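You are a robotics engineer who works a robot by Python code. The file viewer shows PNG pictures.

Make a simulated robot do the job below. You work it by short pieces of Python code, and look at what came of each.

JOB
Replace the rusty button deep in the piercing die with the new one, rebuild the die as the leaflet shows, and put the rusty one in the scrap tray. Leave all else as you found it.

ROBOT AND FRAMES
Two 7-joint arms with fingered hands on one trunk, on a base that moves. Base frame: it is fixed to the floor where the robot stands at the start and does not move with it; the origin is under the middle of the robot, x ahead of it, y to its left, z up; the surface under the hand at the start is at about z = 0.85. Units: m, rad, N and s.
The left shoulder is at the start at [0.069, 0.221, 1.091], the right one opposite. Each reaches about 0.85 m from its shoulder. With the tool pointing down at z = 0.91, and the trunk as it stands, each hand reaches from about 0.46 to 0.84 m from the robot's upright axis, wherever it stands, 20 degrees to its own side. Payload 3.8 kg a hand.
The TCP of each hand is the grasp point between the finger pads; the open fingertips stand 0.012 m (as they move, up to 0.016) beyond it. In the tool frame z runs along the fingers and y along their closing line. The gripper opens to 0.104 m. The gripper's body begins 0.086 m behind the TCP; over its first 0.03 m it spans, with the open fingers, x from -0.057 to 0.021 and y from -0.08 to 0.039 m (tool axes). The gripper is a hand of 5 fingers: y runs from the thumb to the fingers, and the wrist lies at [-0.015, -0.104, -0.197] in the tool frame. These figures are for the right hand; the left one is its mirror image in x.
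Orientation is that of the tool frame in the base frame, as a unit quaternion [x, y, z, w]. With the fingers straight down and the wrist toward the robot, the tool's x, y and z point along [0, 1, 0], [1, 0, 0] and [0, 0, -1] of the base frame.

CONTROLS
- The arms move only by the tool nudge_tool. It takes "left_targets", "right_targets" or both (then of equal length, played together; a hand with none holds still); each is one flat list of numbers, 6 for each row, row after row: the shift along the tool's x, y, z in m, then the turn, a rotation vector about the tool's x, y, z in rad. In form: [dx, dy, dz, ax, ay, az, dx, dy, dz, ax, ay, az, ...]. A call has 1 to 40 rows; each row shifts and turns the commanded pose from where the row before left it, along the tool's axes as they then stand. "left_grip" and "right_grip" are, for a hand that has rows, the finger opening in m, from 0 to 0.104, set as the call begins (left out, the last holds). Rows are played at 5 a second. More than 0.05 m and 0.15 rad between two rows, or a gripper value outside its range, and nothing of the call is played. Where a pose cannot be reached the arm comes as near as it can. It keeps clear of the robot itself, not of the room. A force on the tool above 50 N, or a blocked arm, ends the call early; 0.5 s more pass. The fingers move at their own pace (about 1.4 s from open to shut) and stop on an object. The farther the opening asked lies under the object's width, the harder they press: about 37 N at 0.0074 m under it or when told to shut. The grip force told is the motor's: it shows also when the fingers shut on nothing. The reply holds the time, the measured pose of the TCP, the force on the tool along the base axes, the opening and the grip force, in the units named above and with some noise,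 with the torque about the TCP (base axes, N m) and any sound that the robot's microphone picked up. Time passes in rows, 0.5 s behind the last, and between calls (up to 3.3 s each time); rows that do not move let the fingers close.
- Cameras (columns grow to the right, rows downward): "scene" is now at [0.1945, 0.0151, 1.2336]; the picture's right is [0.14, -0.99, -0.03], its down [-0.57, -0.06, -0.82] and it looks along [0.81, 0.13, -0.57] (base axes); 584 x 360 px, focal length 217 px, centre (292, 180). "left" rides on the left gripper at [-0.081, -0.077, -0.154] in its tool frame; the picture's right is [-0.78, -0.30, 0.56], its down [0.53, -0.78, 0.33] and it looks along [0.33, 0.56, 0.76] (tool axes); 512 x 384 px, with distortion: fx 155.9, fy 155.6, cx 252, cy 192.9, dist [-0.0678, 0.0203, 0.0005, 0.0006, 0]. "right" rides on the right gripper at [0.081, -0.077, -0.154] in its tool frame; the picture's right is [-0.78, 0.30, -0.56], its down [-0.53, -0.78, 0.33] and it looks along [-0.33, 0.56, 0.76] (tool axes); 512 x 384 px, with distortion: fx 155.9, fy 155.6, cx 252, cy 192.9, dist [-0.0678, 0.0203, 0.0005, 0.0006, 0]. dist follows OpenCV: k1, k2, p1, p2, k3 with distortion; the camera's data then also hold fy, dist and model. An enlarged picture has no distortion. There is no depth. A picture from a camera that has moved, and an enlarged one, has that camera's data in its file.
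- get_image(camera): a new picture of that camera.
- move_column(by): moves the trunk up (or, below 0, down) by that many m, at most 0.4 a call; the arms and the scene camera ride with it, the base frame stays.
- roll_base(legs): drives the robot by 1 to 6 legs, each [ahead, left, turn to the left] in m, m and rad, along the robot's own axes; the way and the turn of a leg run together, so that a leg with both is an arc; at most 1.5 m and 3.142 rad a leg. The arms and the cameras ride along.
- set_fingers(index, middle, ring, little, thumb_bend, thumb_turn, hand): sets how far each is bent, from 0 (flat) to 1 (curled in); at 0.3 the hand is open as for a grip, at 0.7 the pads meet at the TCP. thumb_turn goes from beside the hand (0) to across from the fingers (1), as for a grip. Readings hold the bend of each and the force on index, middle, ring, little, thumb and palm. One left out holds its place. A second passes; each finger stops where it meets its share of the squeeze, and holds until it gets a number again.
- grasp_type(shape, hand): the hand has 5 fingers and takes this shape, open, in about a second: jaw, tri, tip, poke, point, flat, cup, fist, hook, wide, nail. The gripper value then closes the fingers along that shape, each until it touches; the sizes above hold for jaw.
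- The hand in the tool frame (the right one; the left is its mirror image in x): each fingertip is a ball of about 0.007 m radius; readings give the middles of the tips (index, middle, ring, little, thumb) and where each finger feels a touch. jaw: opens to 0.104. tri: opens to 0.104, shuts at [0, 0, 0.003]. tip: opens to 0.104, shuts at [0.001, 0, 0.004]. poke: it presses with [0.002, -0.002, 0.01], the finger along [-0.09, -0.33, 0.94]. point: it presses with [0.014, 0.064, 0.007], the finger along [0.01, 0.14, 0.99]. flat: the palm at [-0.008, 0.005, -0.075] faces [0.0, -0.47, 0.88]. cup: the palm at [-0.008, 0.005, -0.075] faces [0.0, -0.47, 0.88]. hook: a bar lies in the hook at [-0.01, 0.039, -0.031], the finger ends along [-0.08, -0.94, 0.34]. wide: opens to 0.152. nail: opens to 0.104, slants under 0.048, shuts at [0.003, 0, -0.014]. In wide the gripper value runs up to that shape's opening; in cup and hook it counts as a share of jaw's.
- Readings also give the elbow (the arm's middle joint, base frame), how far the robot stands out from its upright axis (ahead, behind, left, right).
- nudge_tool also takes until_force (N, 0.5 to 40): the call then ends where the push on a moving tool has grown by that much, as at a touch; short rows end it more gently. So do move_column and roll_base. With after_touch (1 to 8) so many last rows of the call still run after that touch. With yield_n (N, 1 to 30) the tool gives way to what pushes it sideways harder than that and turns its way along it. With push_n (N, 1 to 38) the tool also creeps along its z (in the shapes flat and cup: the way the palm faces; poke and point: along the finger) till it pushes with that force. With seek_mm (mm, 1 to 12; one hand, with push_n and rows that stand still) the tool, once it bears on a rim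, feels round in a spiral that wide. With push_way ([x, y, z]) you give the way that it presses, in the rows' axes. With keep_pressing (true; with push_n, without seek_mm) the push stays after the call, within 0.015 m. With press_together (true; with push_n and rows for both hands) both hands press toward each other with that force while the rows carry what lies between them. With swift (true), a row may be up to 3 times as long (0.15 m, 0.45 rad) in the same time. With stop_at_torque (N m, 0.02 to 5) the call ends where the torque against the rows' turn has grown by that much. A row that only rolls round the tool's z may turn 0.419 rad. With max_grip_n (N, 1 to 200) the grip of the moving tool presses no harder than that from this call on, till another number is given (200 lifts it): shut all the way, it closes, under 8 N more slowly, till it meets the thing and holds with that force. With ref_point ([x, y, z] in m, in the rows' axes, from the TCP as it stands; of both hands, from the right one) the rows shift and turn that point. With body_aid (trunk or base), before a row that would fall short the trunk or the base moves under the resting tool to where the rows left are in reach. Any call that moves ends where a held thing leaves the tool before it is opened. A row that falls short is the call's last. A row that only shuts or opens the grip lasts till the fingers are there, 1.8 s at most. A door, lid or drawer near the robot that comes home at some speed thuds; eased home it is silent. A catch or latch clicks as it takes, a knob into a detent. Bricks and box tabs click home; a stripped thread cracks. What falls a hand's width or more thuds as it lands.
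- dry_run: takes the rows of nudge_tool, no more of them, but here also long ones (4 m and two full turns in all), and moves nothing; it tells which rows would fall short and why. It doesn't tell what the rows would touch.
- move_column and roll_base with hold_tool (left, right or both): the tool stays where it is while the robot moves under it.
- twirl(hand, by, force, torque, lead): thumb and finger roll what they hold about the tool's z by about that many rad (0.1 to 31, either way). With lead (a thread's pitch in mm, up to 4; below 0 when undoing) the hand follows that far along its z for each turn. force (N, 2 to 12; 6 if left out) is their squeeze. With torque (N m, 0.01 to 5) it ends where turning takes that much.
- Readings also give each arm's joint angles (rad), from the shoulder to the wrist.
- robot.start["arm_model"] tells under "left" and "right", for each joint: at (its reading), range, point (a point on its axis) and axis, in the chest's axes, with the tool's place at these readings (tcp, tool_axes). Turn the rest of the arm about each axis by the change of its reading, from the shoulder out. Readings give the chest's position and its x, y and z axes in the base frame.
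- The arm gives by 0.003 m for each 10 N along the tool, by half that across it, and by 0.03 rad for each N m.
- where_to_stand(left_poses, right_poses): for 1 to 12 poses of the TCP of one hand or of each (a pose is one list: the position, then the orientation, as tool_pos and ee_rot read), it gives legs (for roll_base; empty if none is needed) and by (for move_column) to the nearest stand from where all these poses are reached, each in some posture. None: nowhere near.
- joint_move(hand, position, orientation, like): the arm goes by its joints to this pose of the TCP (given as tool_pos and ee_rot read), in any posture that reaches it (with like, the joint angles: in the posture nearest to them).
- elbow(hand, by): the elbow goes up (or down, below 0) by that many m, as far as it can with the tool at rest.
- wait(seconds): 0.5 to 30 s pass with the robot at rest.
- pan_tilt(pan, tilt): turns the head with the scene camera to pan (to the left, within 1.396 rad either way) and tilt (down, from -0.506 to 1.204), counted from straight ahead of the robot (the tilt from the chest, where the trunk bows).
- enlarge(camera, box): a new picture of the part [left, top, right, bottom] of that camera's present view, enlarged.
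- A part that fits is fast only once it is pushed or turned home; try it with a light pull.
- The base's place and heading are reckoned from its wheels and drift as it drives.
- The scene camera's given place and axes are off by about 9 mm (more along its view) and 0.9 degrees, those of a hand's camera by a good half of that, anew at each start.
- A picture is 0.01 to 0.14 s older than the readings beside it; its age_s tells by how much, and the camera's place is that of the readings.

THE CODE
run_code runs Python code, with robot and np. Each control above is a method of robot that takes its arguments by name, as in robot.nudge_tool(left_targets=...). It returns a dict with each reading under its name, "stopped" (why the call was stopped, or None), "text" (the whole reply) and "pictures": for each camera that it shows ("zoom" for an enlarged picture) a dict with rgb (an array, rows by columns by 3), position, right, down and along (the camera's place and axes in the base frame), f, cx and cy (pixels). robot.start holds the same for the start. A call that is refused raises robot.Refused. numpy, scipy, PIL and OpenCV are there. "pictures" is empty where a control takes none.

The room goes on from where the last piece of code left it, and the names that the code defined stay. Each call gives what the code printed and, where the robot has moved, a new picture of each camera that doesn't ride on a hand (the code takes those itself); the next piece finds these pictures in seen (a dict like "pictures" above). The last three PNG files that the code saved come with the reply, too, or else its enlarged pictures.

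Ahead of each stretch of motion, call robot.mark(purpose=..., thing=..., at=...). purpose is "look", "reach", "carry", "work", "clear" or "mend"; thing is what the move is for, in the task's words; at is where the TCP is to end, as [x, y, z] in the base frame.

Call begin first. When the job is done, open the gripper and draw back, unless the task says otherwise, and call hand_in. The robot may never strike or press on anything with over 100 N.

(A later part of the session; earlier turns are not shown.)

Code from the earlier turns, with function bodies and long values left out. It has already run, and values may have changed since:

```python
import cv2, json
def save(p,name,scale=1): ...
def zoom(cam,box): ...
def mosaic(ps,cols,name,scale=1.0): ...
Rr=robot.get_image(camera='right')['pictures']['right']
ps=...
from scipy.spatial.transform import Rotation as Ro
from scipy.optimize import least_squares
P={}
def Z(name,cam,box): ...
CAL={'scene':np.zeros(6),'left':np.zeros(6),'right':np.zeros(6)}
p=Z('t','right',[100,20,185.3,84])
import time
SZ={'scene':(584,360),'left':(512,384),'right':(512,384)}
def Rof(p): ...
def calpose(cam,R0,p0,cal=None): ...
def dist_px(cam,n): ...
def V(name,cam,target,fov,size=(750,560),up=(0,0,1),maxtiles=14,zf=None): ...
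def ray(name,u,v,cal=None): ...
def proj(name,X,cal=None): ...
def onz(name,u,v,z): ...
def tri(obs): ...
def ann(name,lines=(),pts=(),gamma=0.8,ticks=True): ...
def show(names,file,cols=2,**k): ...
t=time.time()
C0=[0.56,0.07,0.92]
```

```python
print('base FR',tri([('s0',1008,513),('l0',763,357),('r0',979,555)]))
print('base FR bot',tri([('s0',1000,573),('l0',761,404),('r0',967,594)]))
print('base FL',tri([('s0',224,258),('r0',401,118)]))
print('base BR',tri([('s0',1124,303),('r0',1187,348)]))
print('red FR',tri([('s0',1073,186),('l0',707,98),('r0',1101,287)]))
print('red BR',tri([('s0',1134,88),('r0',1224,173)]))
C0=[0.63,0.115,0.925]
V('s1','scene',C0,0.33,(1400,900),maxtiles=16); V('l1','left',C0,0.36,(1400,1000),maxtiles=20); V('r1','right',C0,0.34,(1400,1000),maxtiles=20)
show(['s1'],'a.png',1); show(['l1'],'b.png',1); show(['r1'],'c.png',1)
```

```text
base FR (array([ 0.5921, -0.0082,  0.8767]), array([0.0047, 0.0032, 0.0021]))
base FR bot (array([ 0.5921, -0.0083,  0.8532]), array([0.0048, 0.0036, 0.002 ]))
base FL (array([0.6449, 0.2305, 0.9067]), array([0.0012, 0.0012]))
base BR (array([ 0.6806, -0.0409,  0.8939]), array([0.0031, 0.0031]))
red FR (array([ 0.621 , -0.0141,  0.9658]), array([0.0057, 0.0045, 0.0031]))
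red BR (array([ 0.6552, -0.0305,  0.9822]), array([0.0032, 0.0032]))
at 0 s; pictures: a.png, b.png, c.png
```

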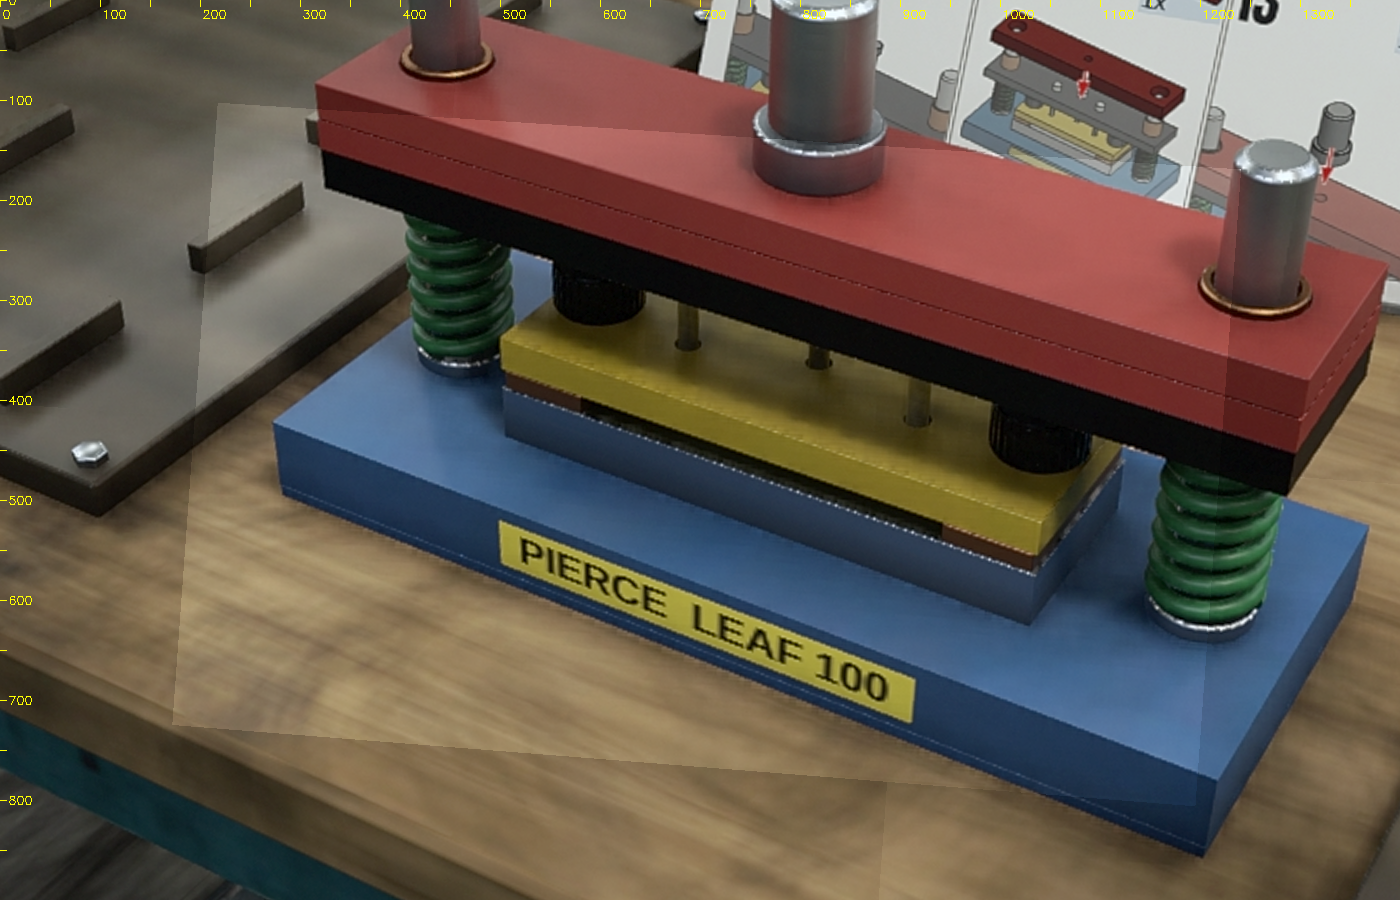

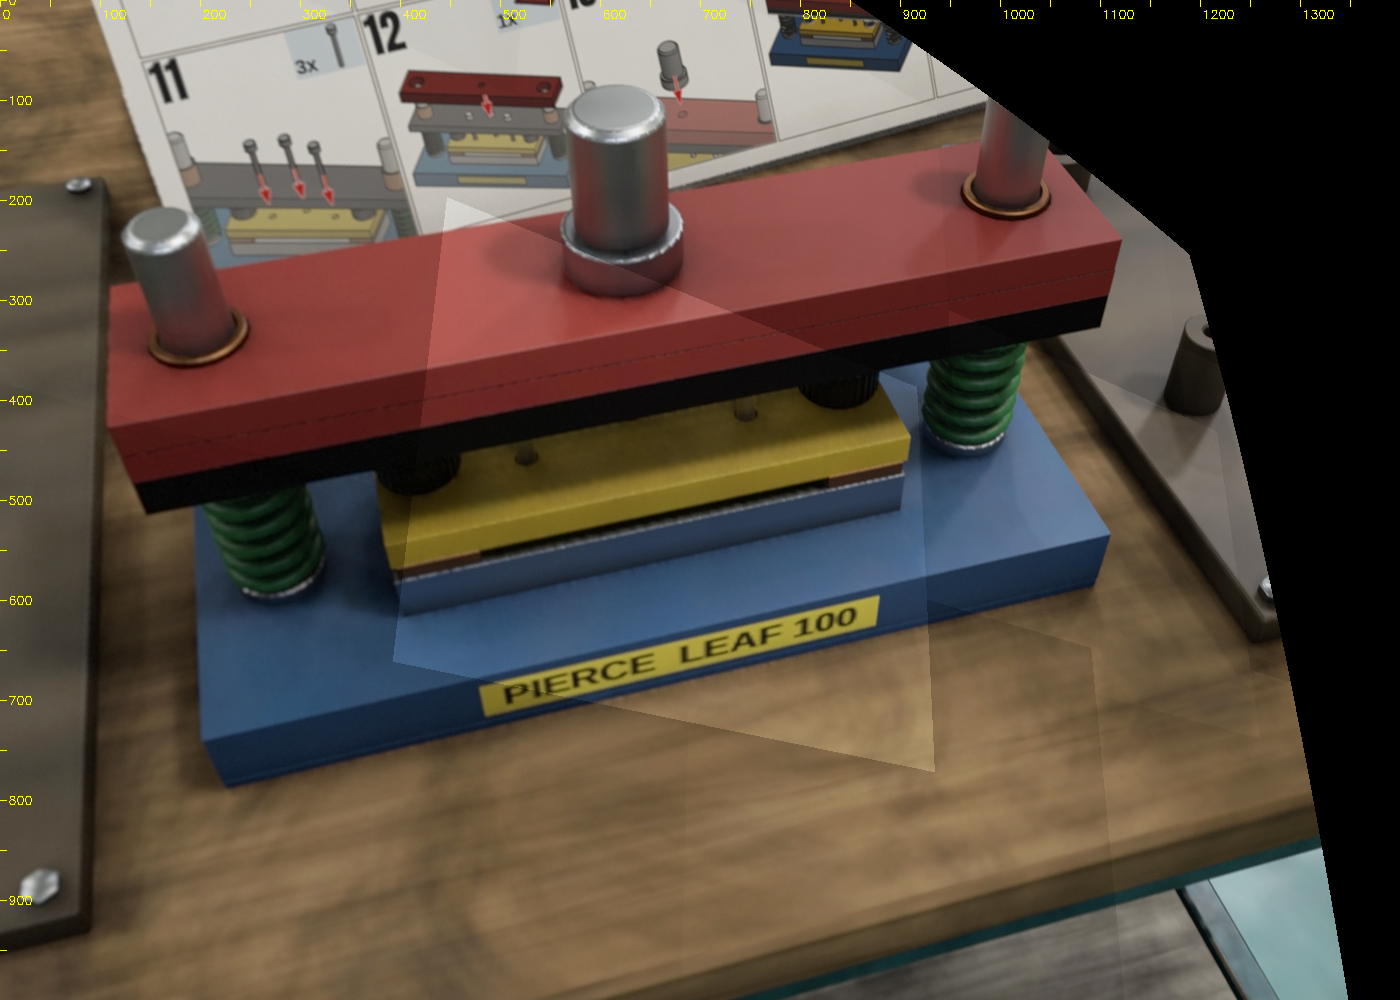

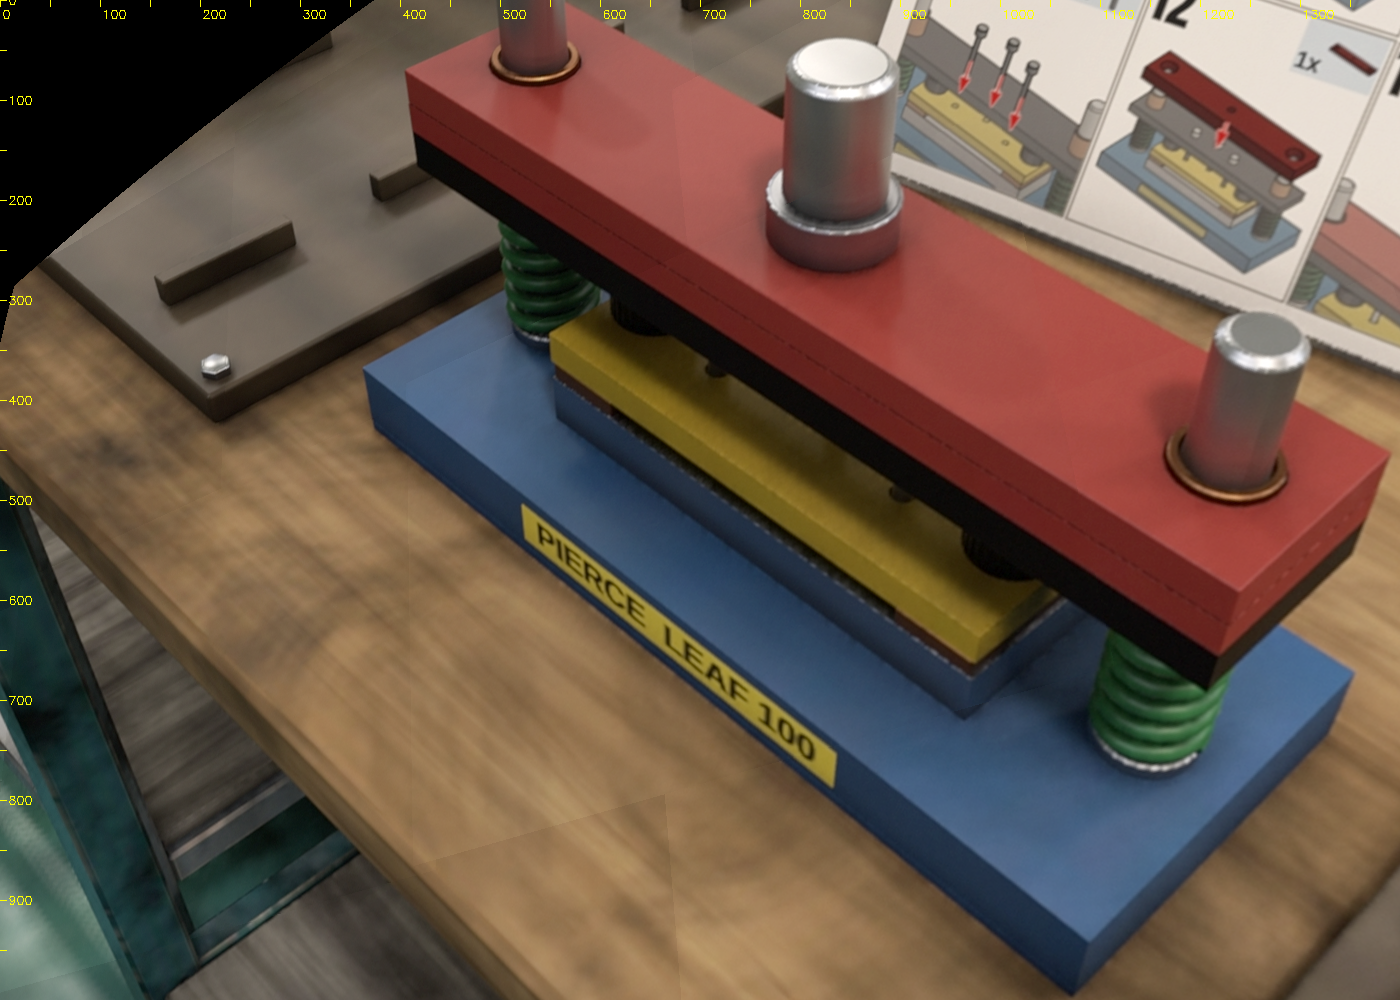

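```python
G=dict(cx=0.665,cy=0.10,psi=-0.28,Lb=0.135,Wb=0.055,zt=0.852,zb=0.876,Lr=0.135,Wr=0.025,zr=0.965,zr0=0.945,zk0=0.935,Ly=0.075,Wy=0.025,zy=0.905)
def D(a,b,z,g=None):
    g=G if g is None else g
    c,s=np.cos(g['psi']),np.sin(g['psi']); return np.array([g['cx']+a*c-b*s,g['cy']+a*s+b*c,z])
def toD(X):
    c,s=np.cos(G['psi']),np.sin(G['psi']); d=np.asarray(X)[:2]-[G['cx'],G['cy']]; return np.array([d[0]*c+d[1]*s,-d[0]*s+d[1]*c,X[2]])
M={}
def corner(n,W,L,z):
    for k,(sa,sb) in dict(FL=(-1,1),FR=(-1,-1),BL=(1,1),BR=(1,-1)).items():
        M[n+k]=(lambda g,sa=sa,sb=sb:D(sa*g[W],sb*g[L],g[z],g))
corner('b','Wb','Lb','zb');corner('b0','Wb','Lb','zt');corner('r','Wr','Lr','zr');corner('r0','Wr','Lr','zr0');corner('k0','Wr','Lr','zk0');corner('y','Wy','Ly','zy');corner('d0','Wy','Ly','zb')
OBS=[]
def add(pic,**k):
    for n,uv in k.items():
        OBS[:]=[o for o in OBS if not(o[0]==pic and o[1]==n)]; OBS.append((pic,n,uv[0],uv[1]))
add('s1',bFL=(274,423),b0FL=(283,495),bFR=(1217,779),b0FR=(1202,856),bBR=(1369,526),rFL=(316,85),r0FL=(322,151),k0FL=(325,187),rFR=(1309,379),r0FR=(1297,454),k0FR=(1289,495),rBR=(1387,267),yFL=(501,339),yFR=(1041,521),d0FL=(505,436),d0FR=(1029,624),labTL=(499,520),labTR=(915,678),labBR=(912,723),labBL=(501,563),boltL_FR=(90,451))
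add('l1',bFL=(202,740),b0FL=(227,788),bFR=(1110,534),b0FR=(1094,585),rFL=(107,427),r0FL=(134,484),k0FL=(147,513),rFR=(1121,239),r0FR=(1107,295),k0FR=(1100,326),yFL=(385,540),yFR=(910,435),d0FL=(405,615),d0FR=(900,510),labTL=(479,686),labTR=(880,595),labBR=(876,627),labBL=(486,717),boltL_FR=(39,884))
add('r1',bFL=(363,370),b0FL=(375,428),bFR=(1088,941),b0FR=(1071,995),bBR=(1355,675),rFL=(405,71),r0FL=(414,134),k0FL=(418,167),rFR=(1238,592),r0FR=(1218,655),k0FR=(1208,689),rBR=(1390,455),yFL=(550,331),yFR=(979,630),d0FL=(557,415),d0FR=(964,718),labTL=(521,504),labTR=(837,752),labBR=(834,788),labBL=(526,542),boltL_FR=(215,363))
add('s0',boltR_FL=(1130,651),sock1=(1305,411)); add('r0',boltR_FL=(1042,730),sock1=(1310,534))
add('l1',shankTop=(615,107),pilL=(161,226)); add('r1',shankTop=(842,62),pilR=(1263,331)); add('s1',pilR=(1277,155))
FP={}
def BA(verbose=True):
    names=sorted({o[1] for o in OBS if o[1] not in M}); 
    names=[n for n in names if sum(o[1]==n for o in OBS)>=2]
    for n in names:
        if n not in FP: FP[n]=tri([(o[0],o[2],o[3]) for o in OBS if o[1]==n])[0]
    gk=list(G); cams=['scene','left','right']; g0=np.array([G[k] for k in gk])
    x0=np.concatenate([g0]+[CAL[c] for c in cams]+[FP[n] for n in names])
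    ob=[o for o in OBS if o[1] in M or o[1] in names]
    def un(x):
        g=dict(zip(gk,x)); i=len(gk); cal={c:x[i+6*j:i+6*j+6] for j,c in enumerate(cams)}; i+=18
        return g,cal,{n:x[i+3*j:i+3*j+3] for j,n in enumerate(names)}
    def res(x):
        g,cal,fp=un(x); r=[]
        for pic,n,u,v in ob: r+=list((proj(pic,M[n](g) if n in M else fp[n],cal)-[u,v])/1.2)
        r+=list(cal['scene']/np.array([.004,.004,.007,.009,.009,.009]))
        for c in cams[1:]: r+=list(cal[c]/np.array([.0025,.0025,.004,.005,.005,.005]))
        r+=list((x[:len(gk)]-g0)/0.1)
        return np.array(r)
    s=least_squares(res,x0,x_scale=1e-3,loss='soft_l1',f_scale=2)
    g,cal,fp=un(s.x); G.update(g); CAL.update(cal); FP.update(fp)
    r=s.fun[:2*len(ob)].reshape(-1,2)*1.2; sd=np.sqrt(np.diag(np.linalg.pinv(s.jac.T@s.jac)))
    if verbose:
        print('rms',np.sqrt((r**2).mean()),[(ob[i][:2],r[i].round(1)) for i in np.argsort(-np.abs(r).max(1))[:5]])
        print({k:(round(float(v),4),round(float(e)*1000,1)) for (k,v),e in zip(G.items(),sd)}); print(CAL)
        for n in names: print(n,FP[n],toD(FP[n]))
BA()
V('s2','scene',D(0.06,0.33,0.86),0.48,(1400,800),maxtiles=12); V('l2','left',D(0.06,0.33,0.86),0.45,(1200,1000),maxtiles=12); V('s3','scene',D(0.04,-0.32,0.86),0.42,(1400,1000),maxtiles=16)
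show(['s2'],'a.png',1); show(['l2'],'b.png',1); show(['s3'],'c.png',1)
```

```text
rms 0.9402443332511392 [(('r1', 'bBR'), array([-0.3, -3.2])), (('r1', 'd0FL'), array([0.8, 3.1])), (('s1', 'yFL'), array([ 0.6, -3. ])), (('r1', 'yFR'), array([0.3, 2.9])), (('l1', 'yFL'), array([0.6, 2.7]))]
{'cx': (0.6822, 6.4), 'cy': (0.1016, 2.1), 'psi': (-0.3046, 3.9), 'Lb': (0.1338, 2.1), 'Wb': (0.0544, 0.9), 'zt': (0.855, 7.4), 'zb': (0.8791, 7.1), 'Lr': (0.1312, 2.0), 'Wr': (0.0269, 0.5), 'zr': (0.9686, 5.8), 'zr0': (0.9496, 6.1), 'zk0': (0.9389, 6.2), 'Ly': (0.0763, 1.2), 'Wy': (0.027, 0.5), 'zy': (0.9109, 6.6)}
{'scene': array([-0.0011, -0.0005,  0.0038, -0.0085, -0.0028, -0.0105]), 'left': array([-0.0008,  0.0014, -0.0079,  0.0091, -0.0072, -0.0019]), 'right': array([ 0.0004, -0.0001,  0.0102, -0.0038, -0.0027,  0.0037])}
boltL_FR [0.6588 0.2953 0.8695] [-0.0804  0.1777  0.8695]
boltR_FL [ 0.5528 -0.0441  0.8683] [-0.0798 -0.1779  0.8683]
labBL [0.6478 0.1749 0.8608] [-0.0548  0.0595  0.8608]
labBR [0.6123 0.061  0.8608] [-0.0545 -0.0598  0.8608]
labTL [0.648  0.175  0.8753] [-0.0547  0.0597  0.8753]
labTR [0.6124 0.061  0.8752] [-0.0544 -0.0597  0.8752]
pilR [ 0.6515 -0.0028  1.0019] [ 0.0019 -0.1088  1.0019]
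shankTop [0.6829 0.1015 1.0147] [0.0007 0.     1.0147]
sock1 [ 0.627  -0.0893  0.8959] [ 0.0046 -0.1988  0.8959]
at 0 s; pictures: a.png, b.png, c.png
```

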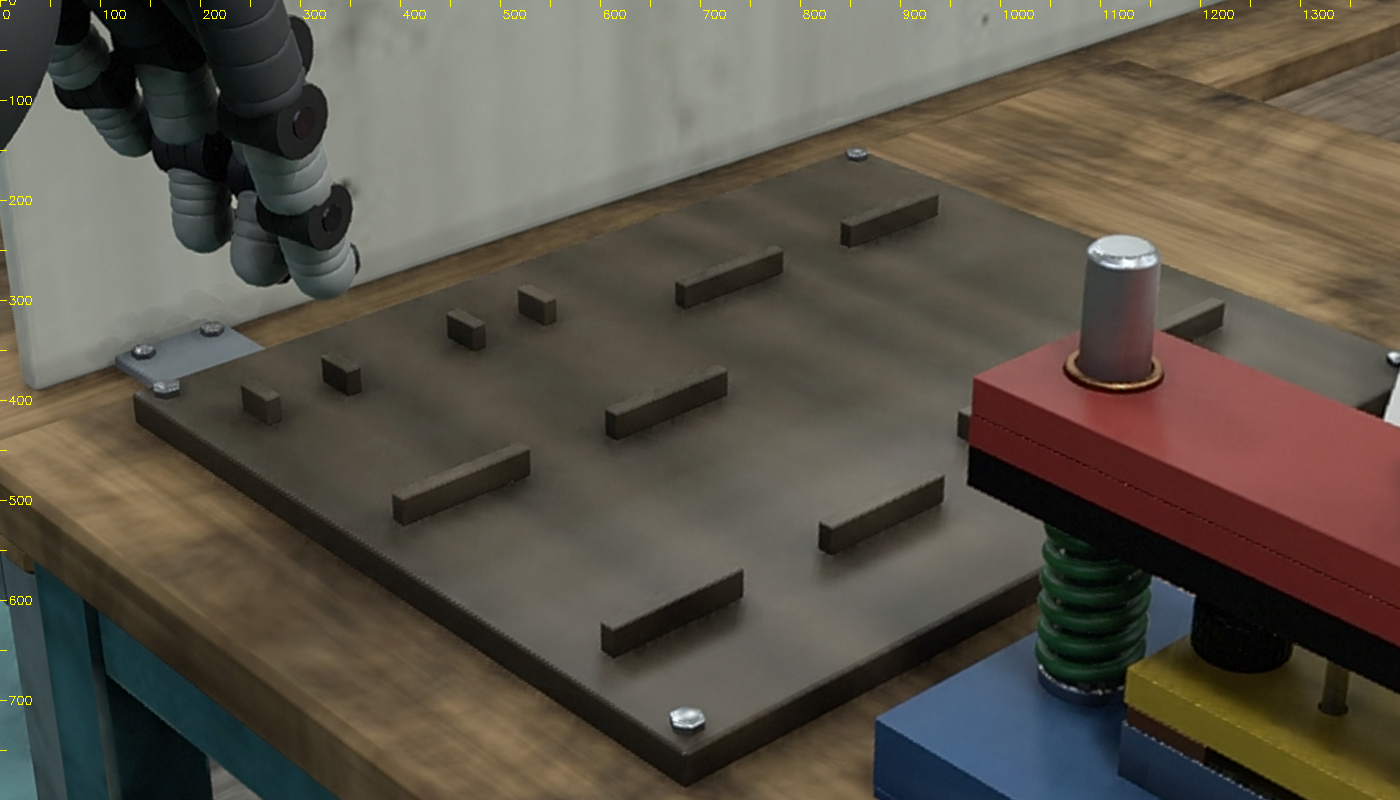

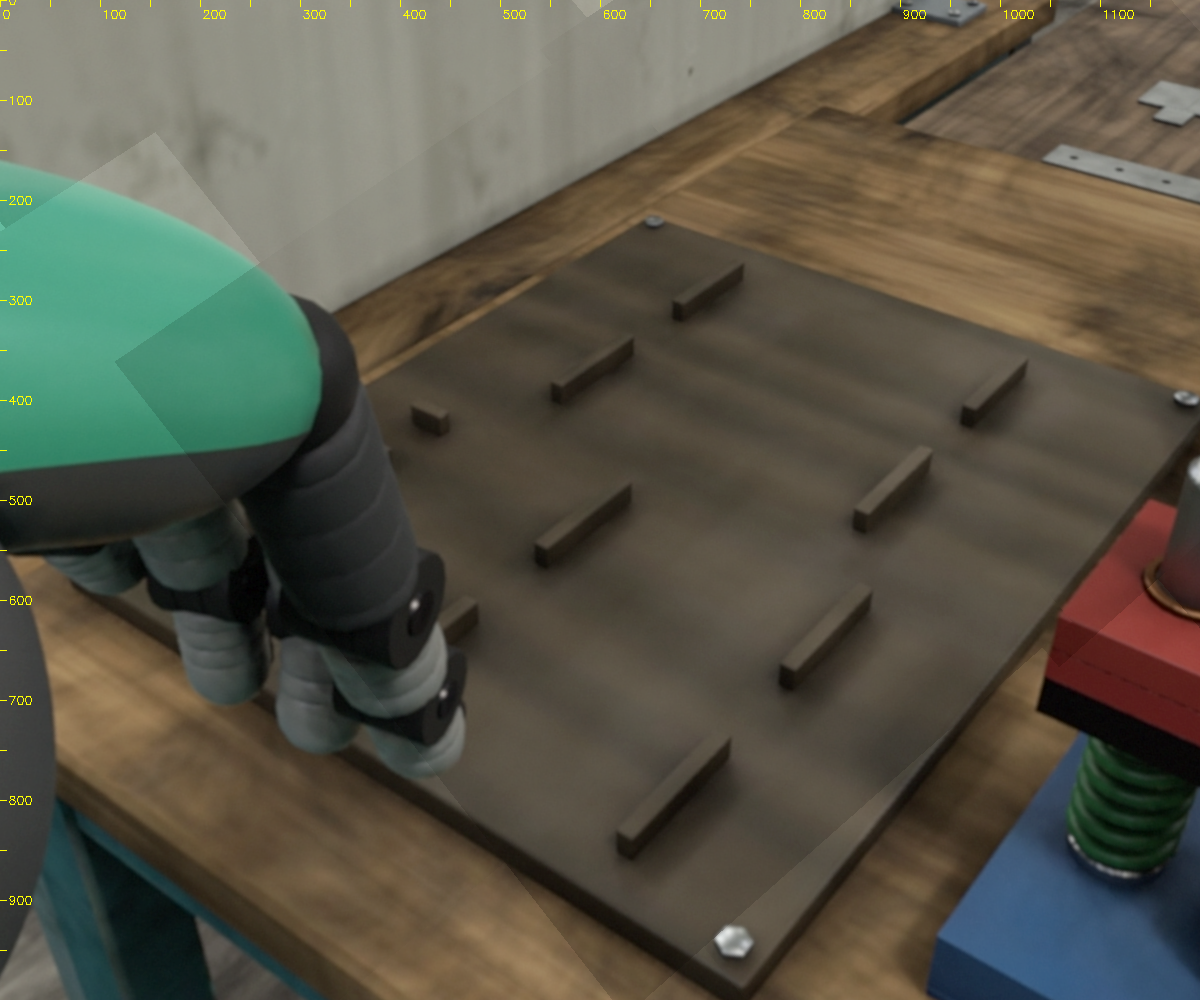

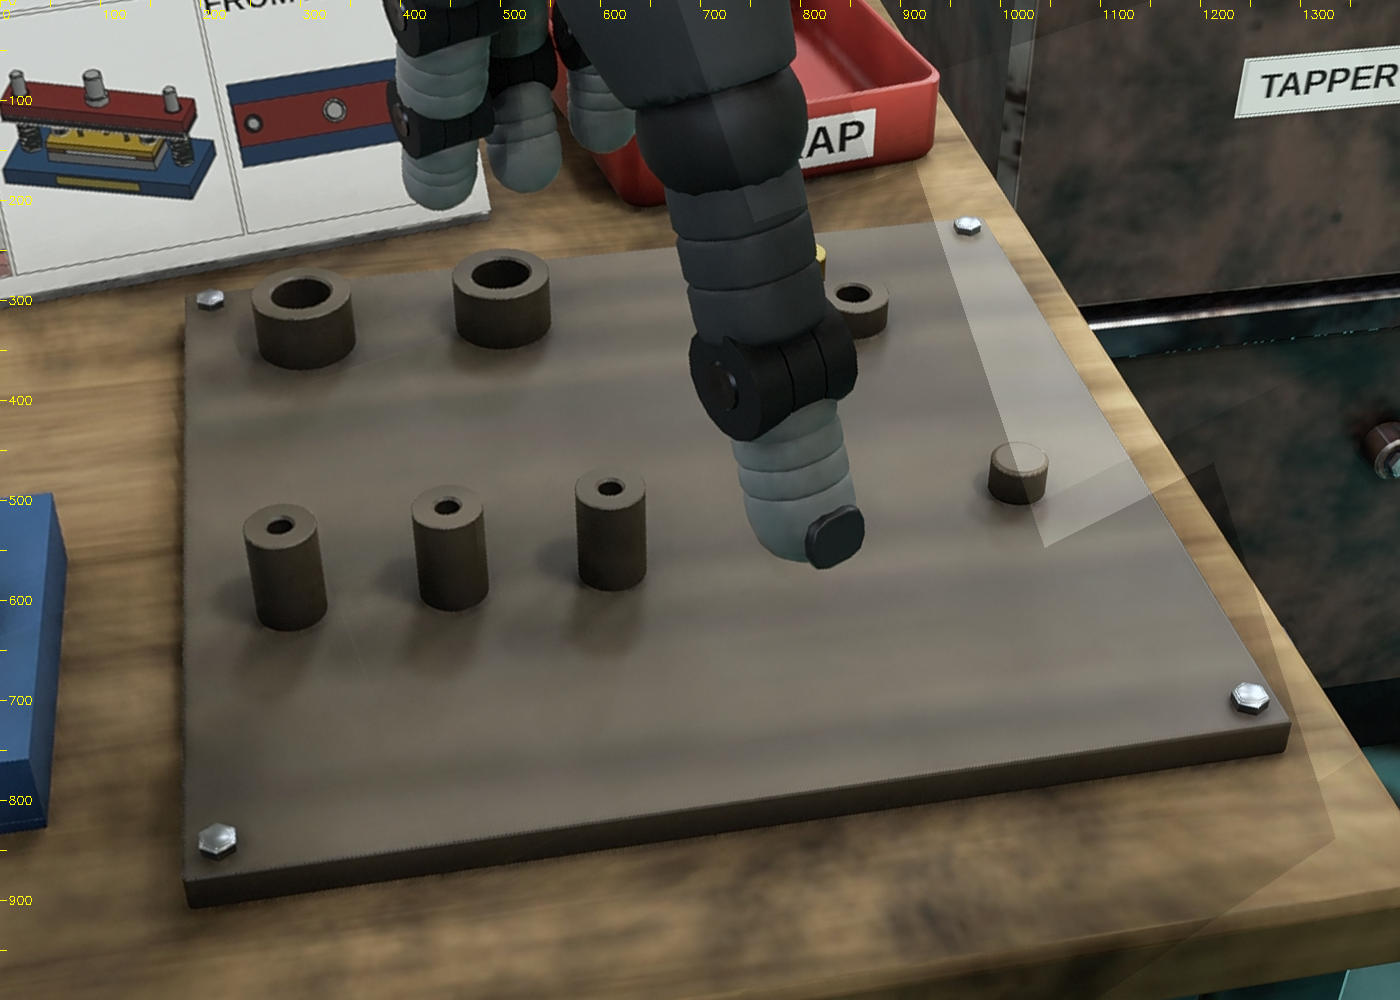

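```python
add('s2',boltL_FR=(688,717),boltL_BL=(856,153),boltL_BR=(1397,356),pilL=(1124,247),rFL=(974,379),bFL=(876,719)); add('l2',boltL_FR=(734,940),boltL_BL=(654,220),boltL_BR=(1186,397))
add('s3',boltR_FL=(218,838),sock1=(280,526))
BA()
zt=G['zt']; zB=zt+0.010
def q(n,u,v,z): return toD(onz(n,u,v,z))
for nm,(u,v) in dict(r1a=(610,657),r1b=(402,524),r2a=(829,555),r2b=(613,439),r3b=(683,308),r4b=(848,247),r1a_end=(744,596),r1b_end=(530,473),sp1=(274,424),sp2=(354,395),sp3=(478,350),sp4=(550,324),cornFR=(688,752),cornFL=(134,396)).items(): print(nm,q('s2',u,v,zB))
for nm,(u,v) in dict(r3a=(863,531),r4a=(968,427),r4a_end=(1027,378)).items(): print(nm,q('l2',u,v,zB))
print('rib top',[q('s2',609,629,zB+h) for h in (0.008,0.01,0.012)])
print('wall',q('s2',35,390,zt),q('s2',1190,0,zt),'edge',q('s2',0,500,zt),q('s0',0,452,zt),q('s0',1200,885,zt),q('s3',1400,845,zt))
for nm,(u,v,h) in dict(s1=(280,526,.031),s2=(447,506,.031),s3=(610,487,.031),p1=(302,293,.018),p2=(501,272,.018),sh=(853,293,.01),ped=(1018,459,.01),cFL=(186,880,0),cFR=(1290,724,0),cBR=(983,218,0),cBL=(186,296,0),trayL=(630,206,-.01),trayR=(930,155,-.01),leafR=(490,213,-.008)).items(): print(nm,q('s3',u,v,zB+h))
S=robot.start['pictures']['scene']
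V('s4','scene',D(0.2,0,0.98),0.5,(1500,1100),maxtiles=16); show(['s4'],'a.png',1)
V('s5','scene',D(0.1,0.5,0.98),1.1,(1200,900),maxtiles=8); show(['s5'],'b.png',1)
V('l3','left',[0.35,0.0,0.1],1.8,(1200,900),maxtiles=8); show(['l3'],'c.png',1)
```

```text
rms 0.881041753551585 [(('r1', 'bBR'), array([-0.4, -3.2])), (('s1', 'yFL'), array([ 0.7, -3.2])), (('r1', 'd0FL'), array([0.7, 3.1])), (('r1', 'yFR'), array([0.3, 2.9])), (('l1', 'yFL'), array([0.6, 2.9]))]
{'cx': (0.6828, 6.3), 'cy': (0.1017, 2.1), 'psi': (-0.3049, 3.8), 'Lb': (0.134, 2.0), 'Wb': (0.0544, 0.9), 'zt': (0.8545, 7.4), 'zb': (0.8786, 7.0), 'Lr': (0.1314, 2.0), 'Wr': (0.0269, 0.5), 'zr': (0.9682, 5.8), 'zr0': (0.9491, 6.0), 'zk0': (0.9385, 6.2), 'Ly': (0.0764, 1.2), 'Wy': (0.027, 0.5), 'zy': (0.9105, 6.6)}
{'scene': array([-0.0009, -0.0006,  0.0038, -0.0089, -0.003 , -0.0103]), 'left': array([-0.0008,  0.0015, -0.0079,  0.0096, -0.0083, -0.0019]), 'right': array([ 0.0004, -0.0002,  0.0102, -0.0041, -0.0025,  0.004 ])}
boltL_BL [1.0462 0.447  0.8729] [0.243  0.4384 0.8729]
boltL_BR [0.9698 0.1974 0.8717] [0.245  0.1774 0.8717]
boltL_FR [0.6596 0.2957 0.8688] [-0.0805  0.1781  0.8688]
boltR_FL [ 0.5531 -0.0443  0.8678] [-0.0799 -0.1782  0.8678]
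labBL [0.6484 0.175  0.8602] [-0.0549  0.0596  0.8602]
labBR [0.6128 0.061  0.8603] [-0.0546 -0.0598  0.8603]
labTL [0.6486 0.1751 0.8747] [-0.0548  0.0598  0.8747]
labTR [0.6129 0.061  0.8747] [-0.0545 -0.0598  0.8747]
pilL [0.7153 0.206  1.0028] [-0.0003  0.1093  1.0028]
pilR [ 0.652  -0.0028  1.0015] [ 0.002  -0.109   1.0015]
shankTop [0.6834 0.1014 1.0145] [ 0.0006 -0.0001  1.0145]
sock1 [ 0.6277 -0.0896  0.8952] [ 0.0048 -0.1991  0.8952]
r1a [-0.0727  0.2196  0.8645]
r1b [-0.072   0.3202  0.8645]
r2a [0.0126 0.2193 0.8645]
r2b [0.0128 0.3205 0.8645]
r3b [0.0988 0.3834 0.8645]
r4b [0.1843 0.3838 0.8645]
r1a_end [-0.0225  0.2188  0.8645]
r1b_end [-0.0221  0.3201  0.8645]
sp1 [-0.0643  0.4038  0.8645]
sp2 [-0.0321  0.4041  0.8645]
sp3 [0.021  0.4047 0.8645]
sp4 [0.0537 0.4049 0.8645]
cornFR [-0.087   0.1706  0.8645]
cornFL [-0.0883  0.4533  0.8645]
r3a [0.098  0.2403 0.8645]
r4a [0.1827 0.2408 0.8645]
r4a_end [0.2313 0.2379 0.8645]
rib top [array([-0.0716,  0.2212,  0.8725]), array([-0.0736,  0.2187,  0.8745]), array([-0.0757,  0.2162,  0.8765])]
wall [-0.1023  0.4991  0.8545] [0.5656 0.5154 0.8545] edge [-0.1492  0.434   0.8545] [-0.1424  0.1558  0.8545] [-0.1342 -0.214   0.8545] [-0.1259 -0.4657  0.8545]
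s1 [ 0.0043 -0.1992  0.8955]
s2 [ 0.0045 -0.2437  0.8955]
s3 [ 0.0044 -0.2883  0.8955]
p1 [ 0.144  -0.209   0.8825]
p2 [ 0.1447 -0.274   0.8825]
sh [ 0.1221 -0.3883  0.8745]
ped [ 0.0224 -0.4128  0.8745]
cFL [-0.0889 -0.1703  0.8645]
cFR [-0.0894 -0.4508  0.8645]
cBR [ 0.1786 -0.4518  0.8645]
cBL [ 0.1795 -0.1692  0.8645]
trayL [ 0.2294 -0.3307  0.8545]
trayR [ 0.2468 -0.4524  0.8545]
leafR [ 0.2307 -0.2784  0.8565]
at 0 s; pictures: a.png, b.png, c.png
```

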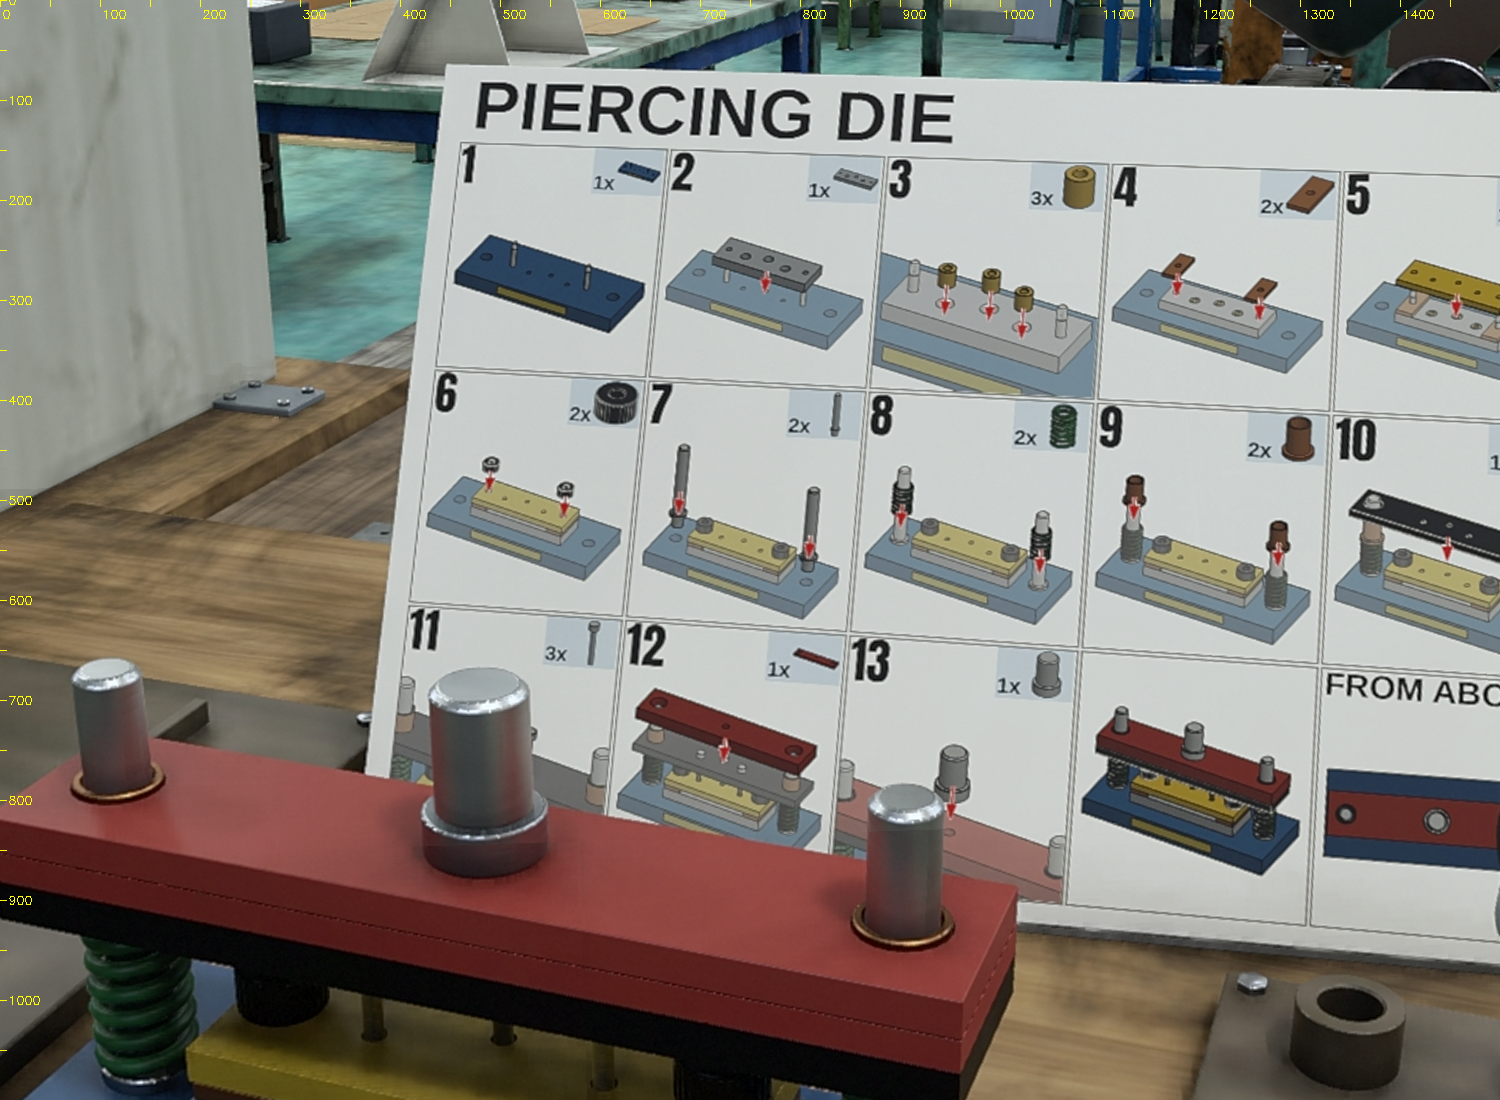

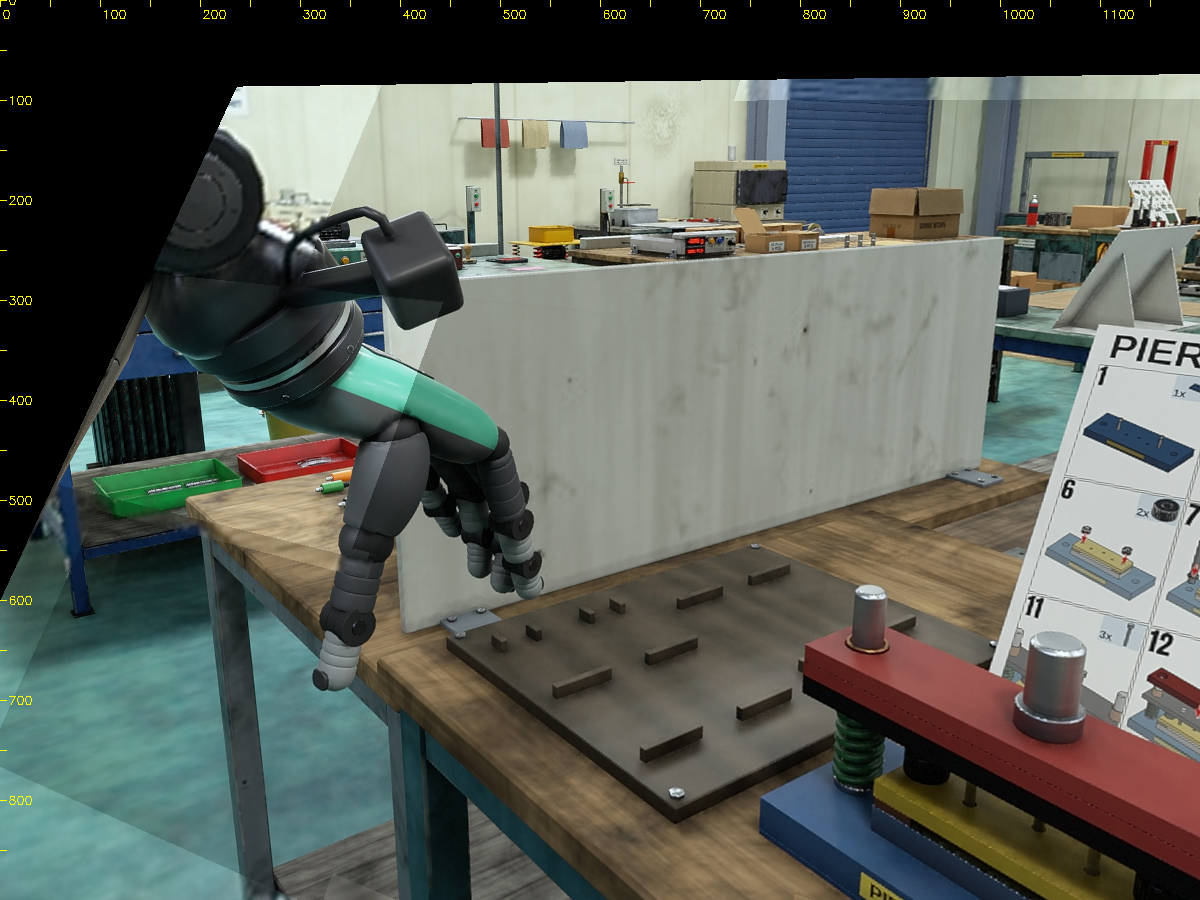

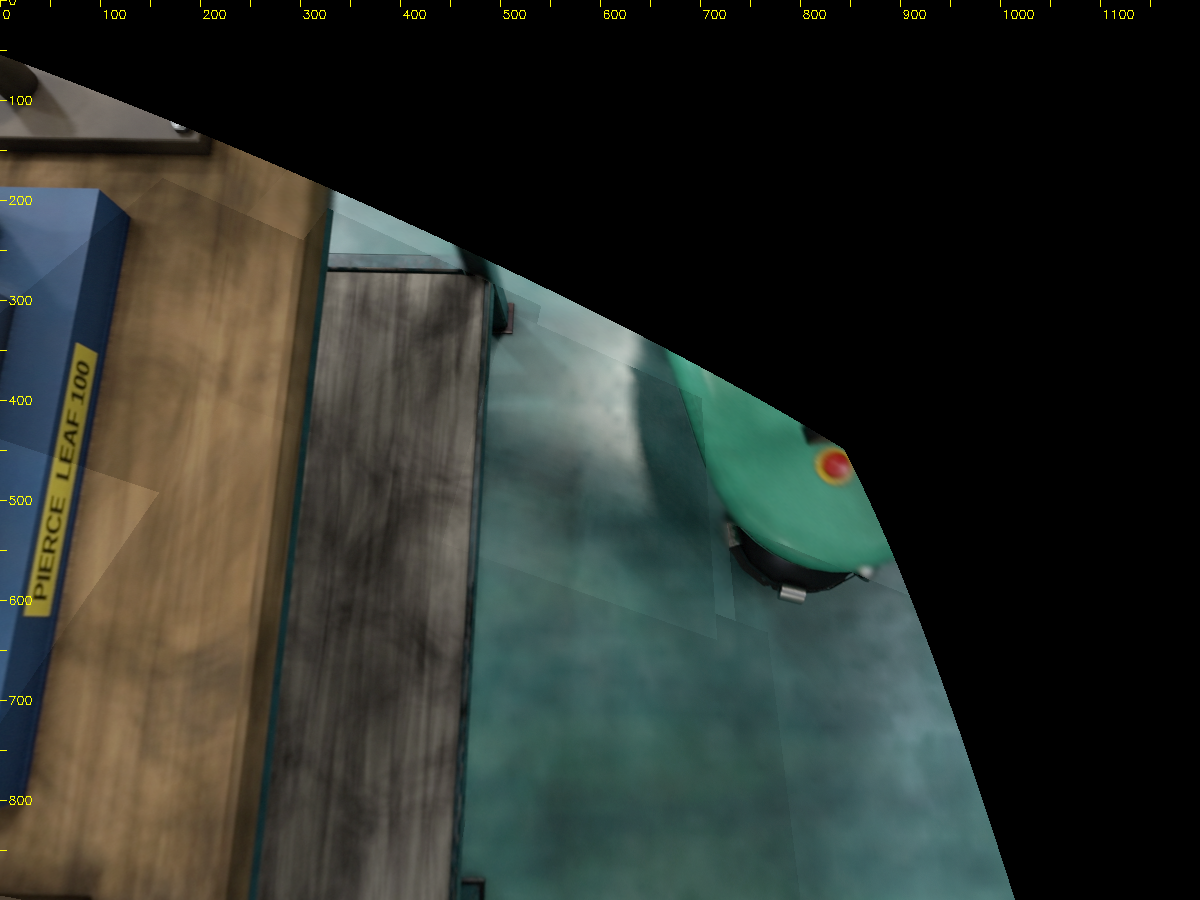

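```python
AM=robot.start['arm_model']
def fk(h,q):
    m=AM[h]; R=np.eye(3); t=np.zeros(3); pts=[]; axs=[]
    for i in range(7):
        a=np.array(m['axis'][i]); a=a/np.linalg.norm(a); p=np.array(m['point'][i]); pts.append(R@p+t); axs.append(R@a)
        Ri=Ro.from_rotvec(a*(q[i]-m['at'][i])).as_matrix(); t=R@(p-Ri@p)+t; R=R@Ri
    return R@np.array(m['tcp'])+t,R@np.array(m['tool_axes']).T,np.array(pts),np.array(axs)
st=robot.start
Rc=np.array(st['chest axes']).T; pc=np.array(st['chest position'])
print(Rc)
for h in('left','right'):
    p,R,pts,_=fk(h,st[h+'_joint angles']); print(p,R,'\n',Rc@p+pc,Rc.T@p+pc,st[h+'_tool_pos'],Rc@pts[3]+pc,st[h+'_elbow'])
R_DOWN=np.array([[0,1,0],[1,0,0],[0,0,-1.]])
def Rt(yaw=0,pitch=0,roll=0):
    # tool orientation: fingers down, wrist toward -a; yaw about z relative to the die; pitch>0 tips the fingers forward
    return (Ro.from_euler('z',G['psi']+yaw)*Ro.from_euler('y',-pitch)*Ro.from_euler('x',roll)).as_matrix()@R_DOWN
def pose(p,R): return [float(x) for x in p]+[float(x) for x in Ro.from_matrix(R).as_quat()]
LP=[(0,0,0.96),(0,0,1.03),(0.208,0.312,0.886),(0.208,0.312,0.95),(0,0.3,1.03),(0,-0.06,0.92),(-0.047,0.272,0.88),(0,0,0.885),(-0.047,0.41,0.877)]
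RP=[(0,0.035,0.95),(0,0.035,1.03),(0,0.06,0.92),(0.005,-0.288,0.93),(0.12,-0.36,0.885),(0.022,-0.41,0.885),(0,0.035,0.885)]
r=robot.where_to_stand(left_poses=[pose(D(*p),Rt()) for p in LP],right_poses=[pose(D(*p),Rt()) for p in RP[:3]]); print(r['text'])
r=robot.where_to_stand(left_poses=[pose(D(*p),Rt()) for p in LP[:6]],right_poses=[pose(D(*p),Rt()) for p in RP[:6]]); print(r['text'])
```

```text
[[ 0.9785  0.      0.2062]
 [ 0.      1.      0.    ]
 [-0.2062  0.      0.9785]]
[0.4773 0.3283 0.0295] [[-0.0002  0.9785  0.2061]
 [ 1.     -0.0001  0.0016]
 [ 0.0016  0.2061 -0.9785]] 
 [0.5038 0.3295 1.0303] [0.4916 0.3295 1.2271] [0.5022, 0.3281, 1.0291] [0.2335 0.423  0.9542] [0.2316, 0.4194, 0.9535]
[ 0.419  -0.1092  0.0459] [[-0.0007  0.9784  0.2067]
 [ 1.      0.0008 -0.0004]
 [-0.0005  0.2067 -0.9784]] 
 [ 0.4501 -0.108   1.0583] [ 0.4312 -0.108   1.2311] [0.45, -0.1092, 1.0568] [ 0.3075 -0.3898  1.0663] [0.3076, -0.3911, 1.0689]
legs: [[0.225, 0.15, 0.0], [0.0, 0.0, -0.524]]
by: 0.0
legs: [[0.225, 0.15, 0.0], [0.0, 0.0, -0.524]]
by: 0.0
at 0 s; pictures: scene
```

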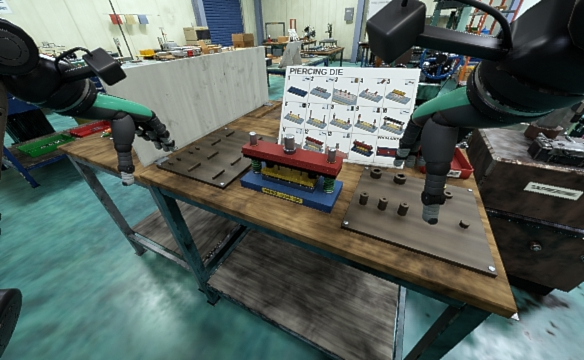

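```python
def ik(h,p,R,pc,Rc,q0=None,w=0.02):
    rg=np.array(AM[h]['range']); mid=rg.mean(1); half=(rg[:,1]-rg[:,0])/2
    pl=Rc.T@(p-pc); Rl=Rc.T@R
    q=np.array(AM[h]['at'] if q0 is None else q0,float); q=np.clip(q,rg[:,0]+.02,rg[:,1]-.02)
    for it in range(70):
        t,Rr_,pts,ax=fk(h,q); e=np.r_[pl-t,0.3*Ro.from_matrix(Rl@Rr_.T).as_rotvec()]
        J=np.vstack([np.cross(ax,t-pts).T,0.3*ax.T]); Ji=J.T@np.linalg.inv(J@J.T+1e-4*np.eye(6))
        s=(q-mid)/half; dq=Ji@e+((np.eye(7)-np.linalg.pinv(J)@J)@(-0.5*s**7) if it<55 else 0)
        q=np.clip(q+dq*min(1,0.3/np.abs(dq).max()),rg[:,0],rg[:,1])
    t,Rr_,pts,ax=fk(h,q); err=np.linalg.norm(np.r_[pl-t,0.3*Ro.from_matrix(Rl@Rr_.T).as_rotvec()])
    return q,err,np.minimum(q-rg[:,0],rg[:,1]-q),Rc@pts[3]+pc
def chest(a,b,dz,bow,dyaw=0):
    Rz=Ro.from_euler('z',G['psi']+dyaw).as_matrix(); return D(a,b,0)+Rz@np.array([0.03,0,1.1+dz]),Rz@Ro.from_euler('y',bow).as_matrix()
RP2=RP+[(0.28,-0.39,0.9)]
for a in (-0.55,-0.50):
  for dz,bow in ((0,.208),(0.1,.208),(0.1,0.05),(0.2,0.0)):
    pc_,Rc_=chest(a,0.03,dz,bow); out=[]
    for h,PP in (('left',LP),('right',RP2)):
        for p in PP:
            q,e,m,el=ik(h,D(*p),Rt(),pc_,Rc_,q0=AM['left']['at'] if h=='left' else None); out.append('%4.2f/%d'%(m.min(),m.argmin()+1) if e<0.002 else ' X%3d '%(e*1000))
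        out.append('|')
    print(a,dz,bow,' '.join(out))
```

```text
-0.55 0 0.208 0.58/6 0.55/6 0.79/6 0.71/6 0.56/6 0.58/2 0.30/4 0.57/6 0.46/4 | 0.59/6 0.56/6 0.60/6 0.57/4 0.88/6 0.85/4 0.60/6  X 76  |
-0.55 0.1 0.208 0.55/6 0.58/6 0.70/4 0.79/2 0.50/4 0.54/6 0.37/4 0.51/6 0.53/4 | 0.61/6 0.60/6 0.60/6 0.58/4 1.07/6 0.91/4 0.62/6  X 91  |
-0.55 0.1 0.05 0.55/6 0.59/6 0.70/4 0.79/2 0.50/4 0.54/6 0.38/4 0.51/6 0.54/4 | 0.61/6 0.61/6 0.61/6 0.59/4 1.10/6 0.92/4 0.63/6  X 67  |
-0.55 0.2 0.0 0.53/6 0.53/6  X  5  0.59/4 0.52/4 0.49/2 0.57/4 0.60/2 0.73/4 | 0.66/6 0.61/6 0.68/6 0.71/4 0.97/4 1.10/4 0.75/6  X142  |
-0.5 0 0.208 0.56/6 0.53/6 0.71/6 0.66/6 0.41/4 0.56/6 0.12/4 0.55/6 0.29/4 | 0.54/4 0.53/6 0.57/6 0.38/4 0.89/6 0.66/4 0.53/4  X 24  |
-0.5 0.1 0.208 0.54/6 0.56/6 0.85/6 0.75/6 0.31/4 0.50/6 0.20/4 0.44/6 0.37/4 | 0.54/4 0.53/4 0.55/6 0.39/4 1.02/4 0.72/4 0.56/6  X 31  |
-0.5 0.1 0.05 0.54/6 0.57/6 0.86/6 0.76/6 0.31/4 0.50/6 0.20/4 0.44/6 0.37/4 | 0.54/4 0.53/4 0.55/6 0.39/4 1.02/4 0.72/4 0.56/6  X 37  |
-0.5 0.2 0.0 0.44/6 0.50/6 0.77/2 0.84/2 0.33/4 0.50/6 0.40/4 0.60/6 0.57/4 | 0.58/6 0.55/4 0.59/6 0.53/4 1.21/4 0.90/4 0.66/6  X 77  |
at 0 s; pictures: none, as the robot has not moved
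```

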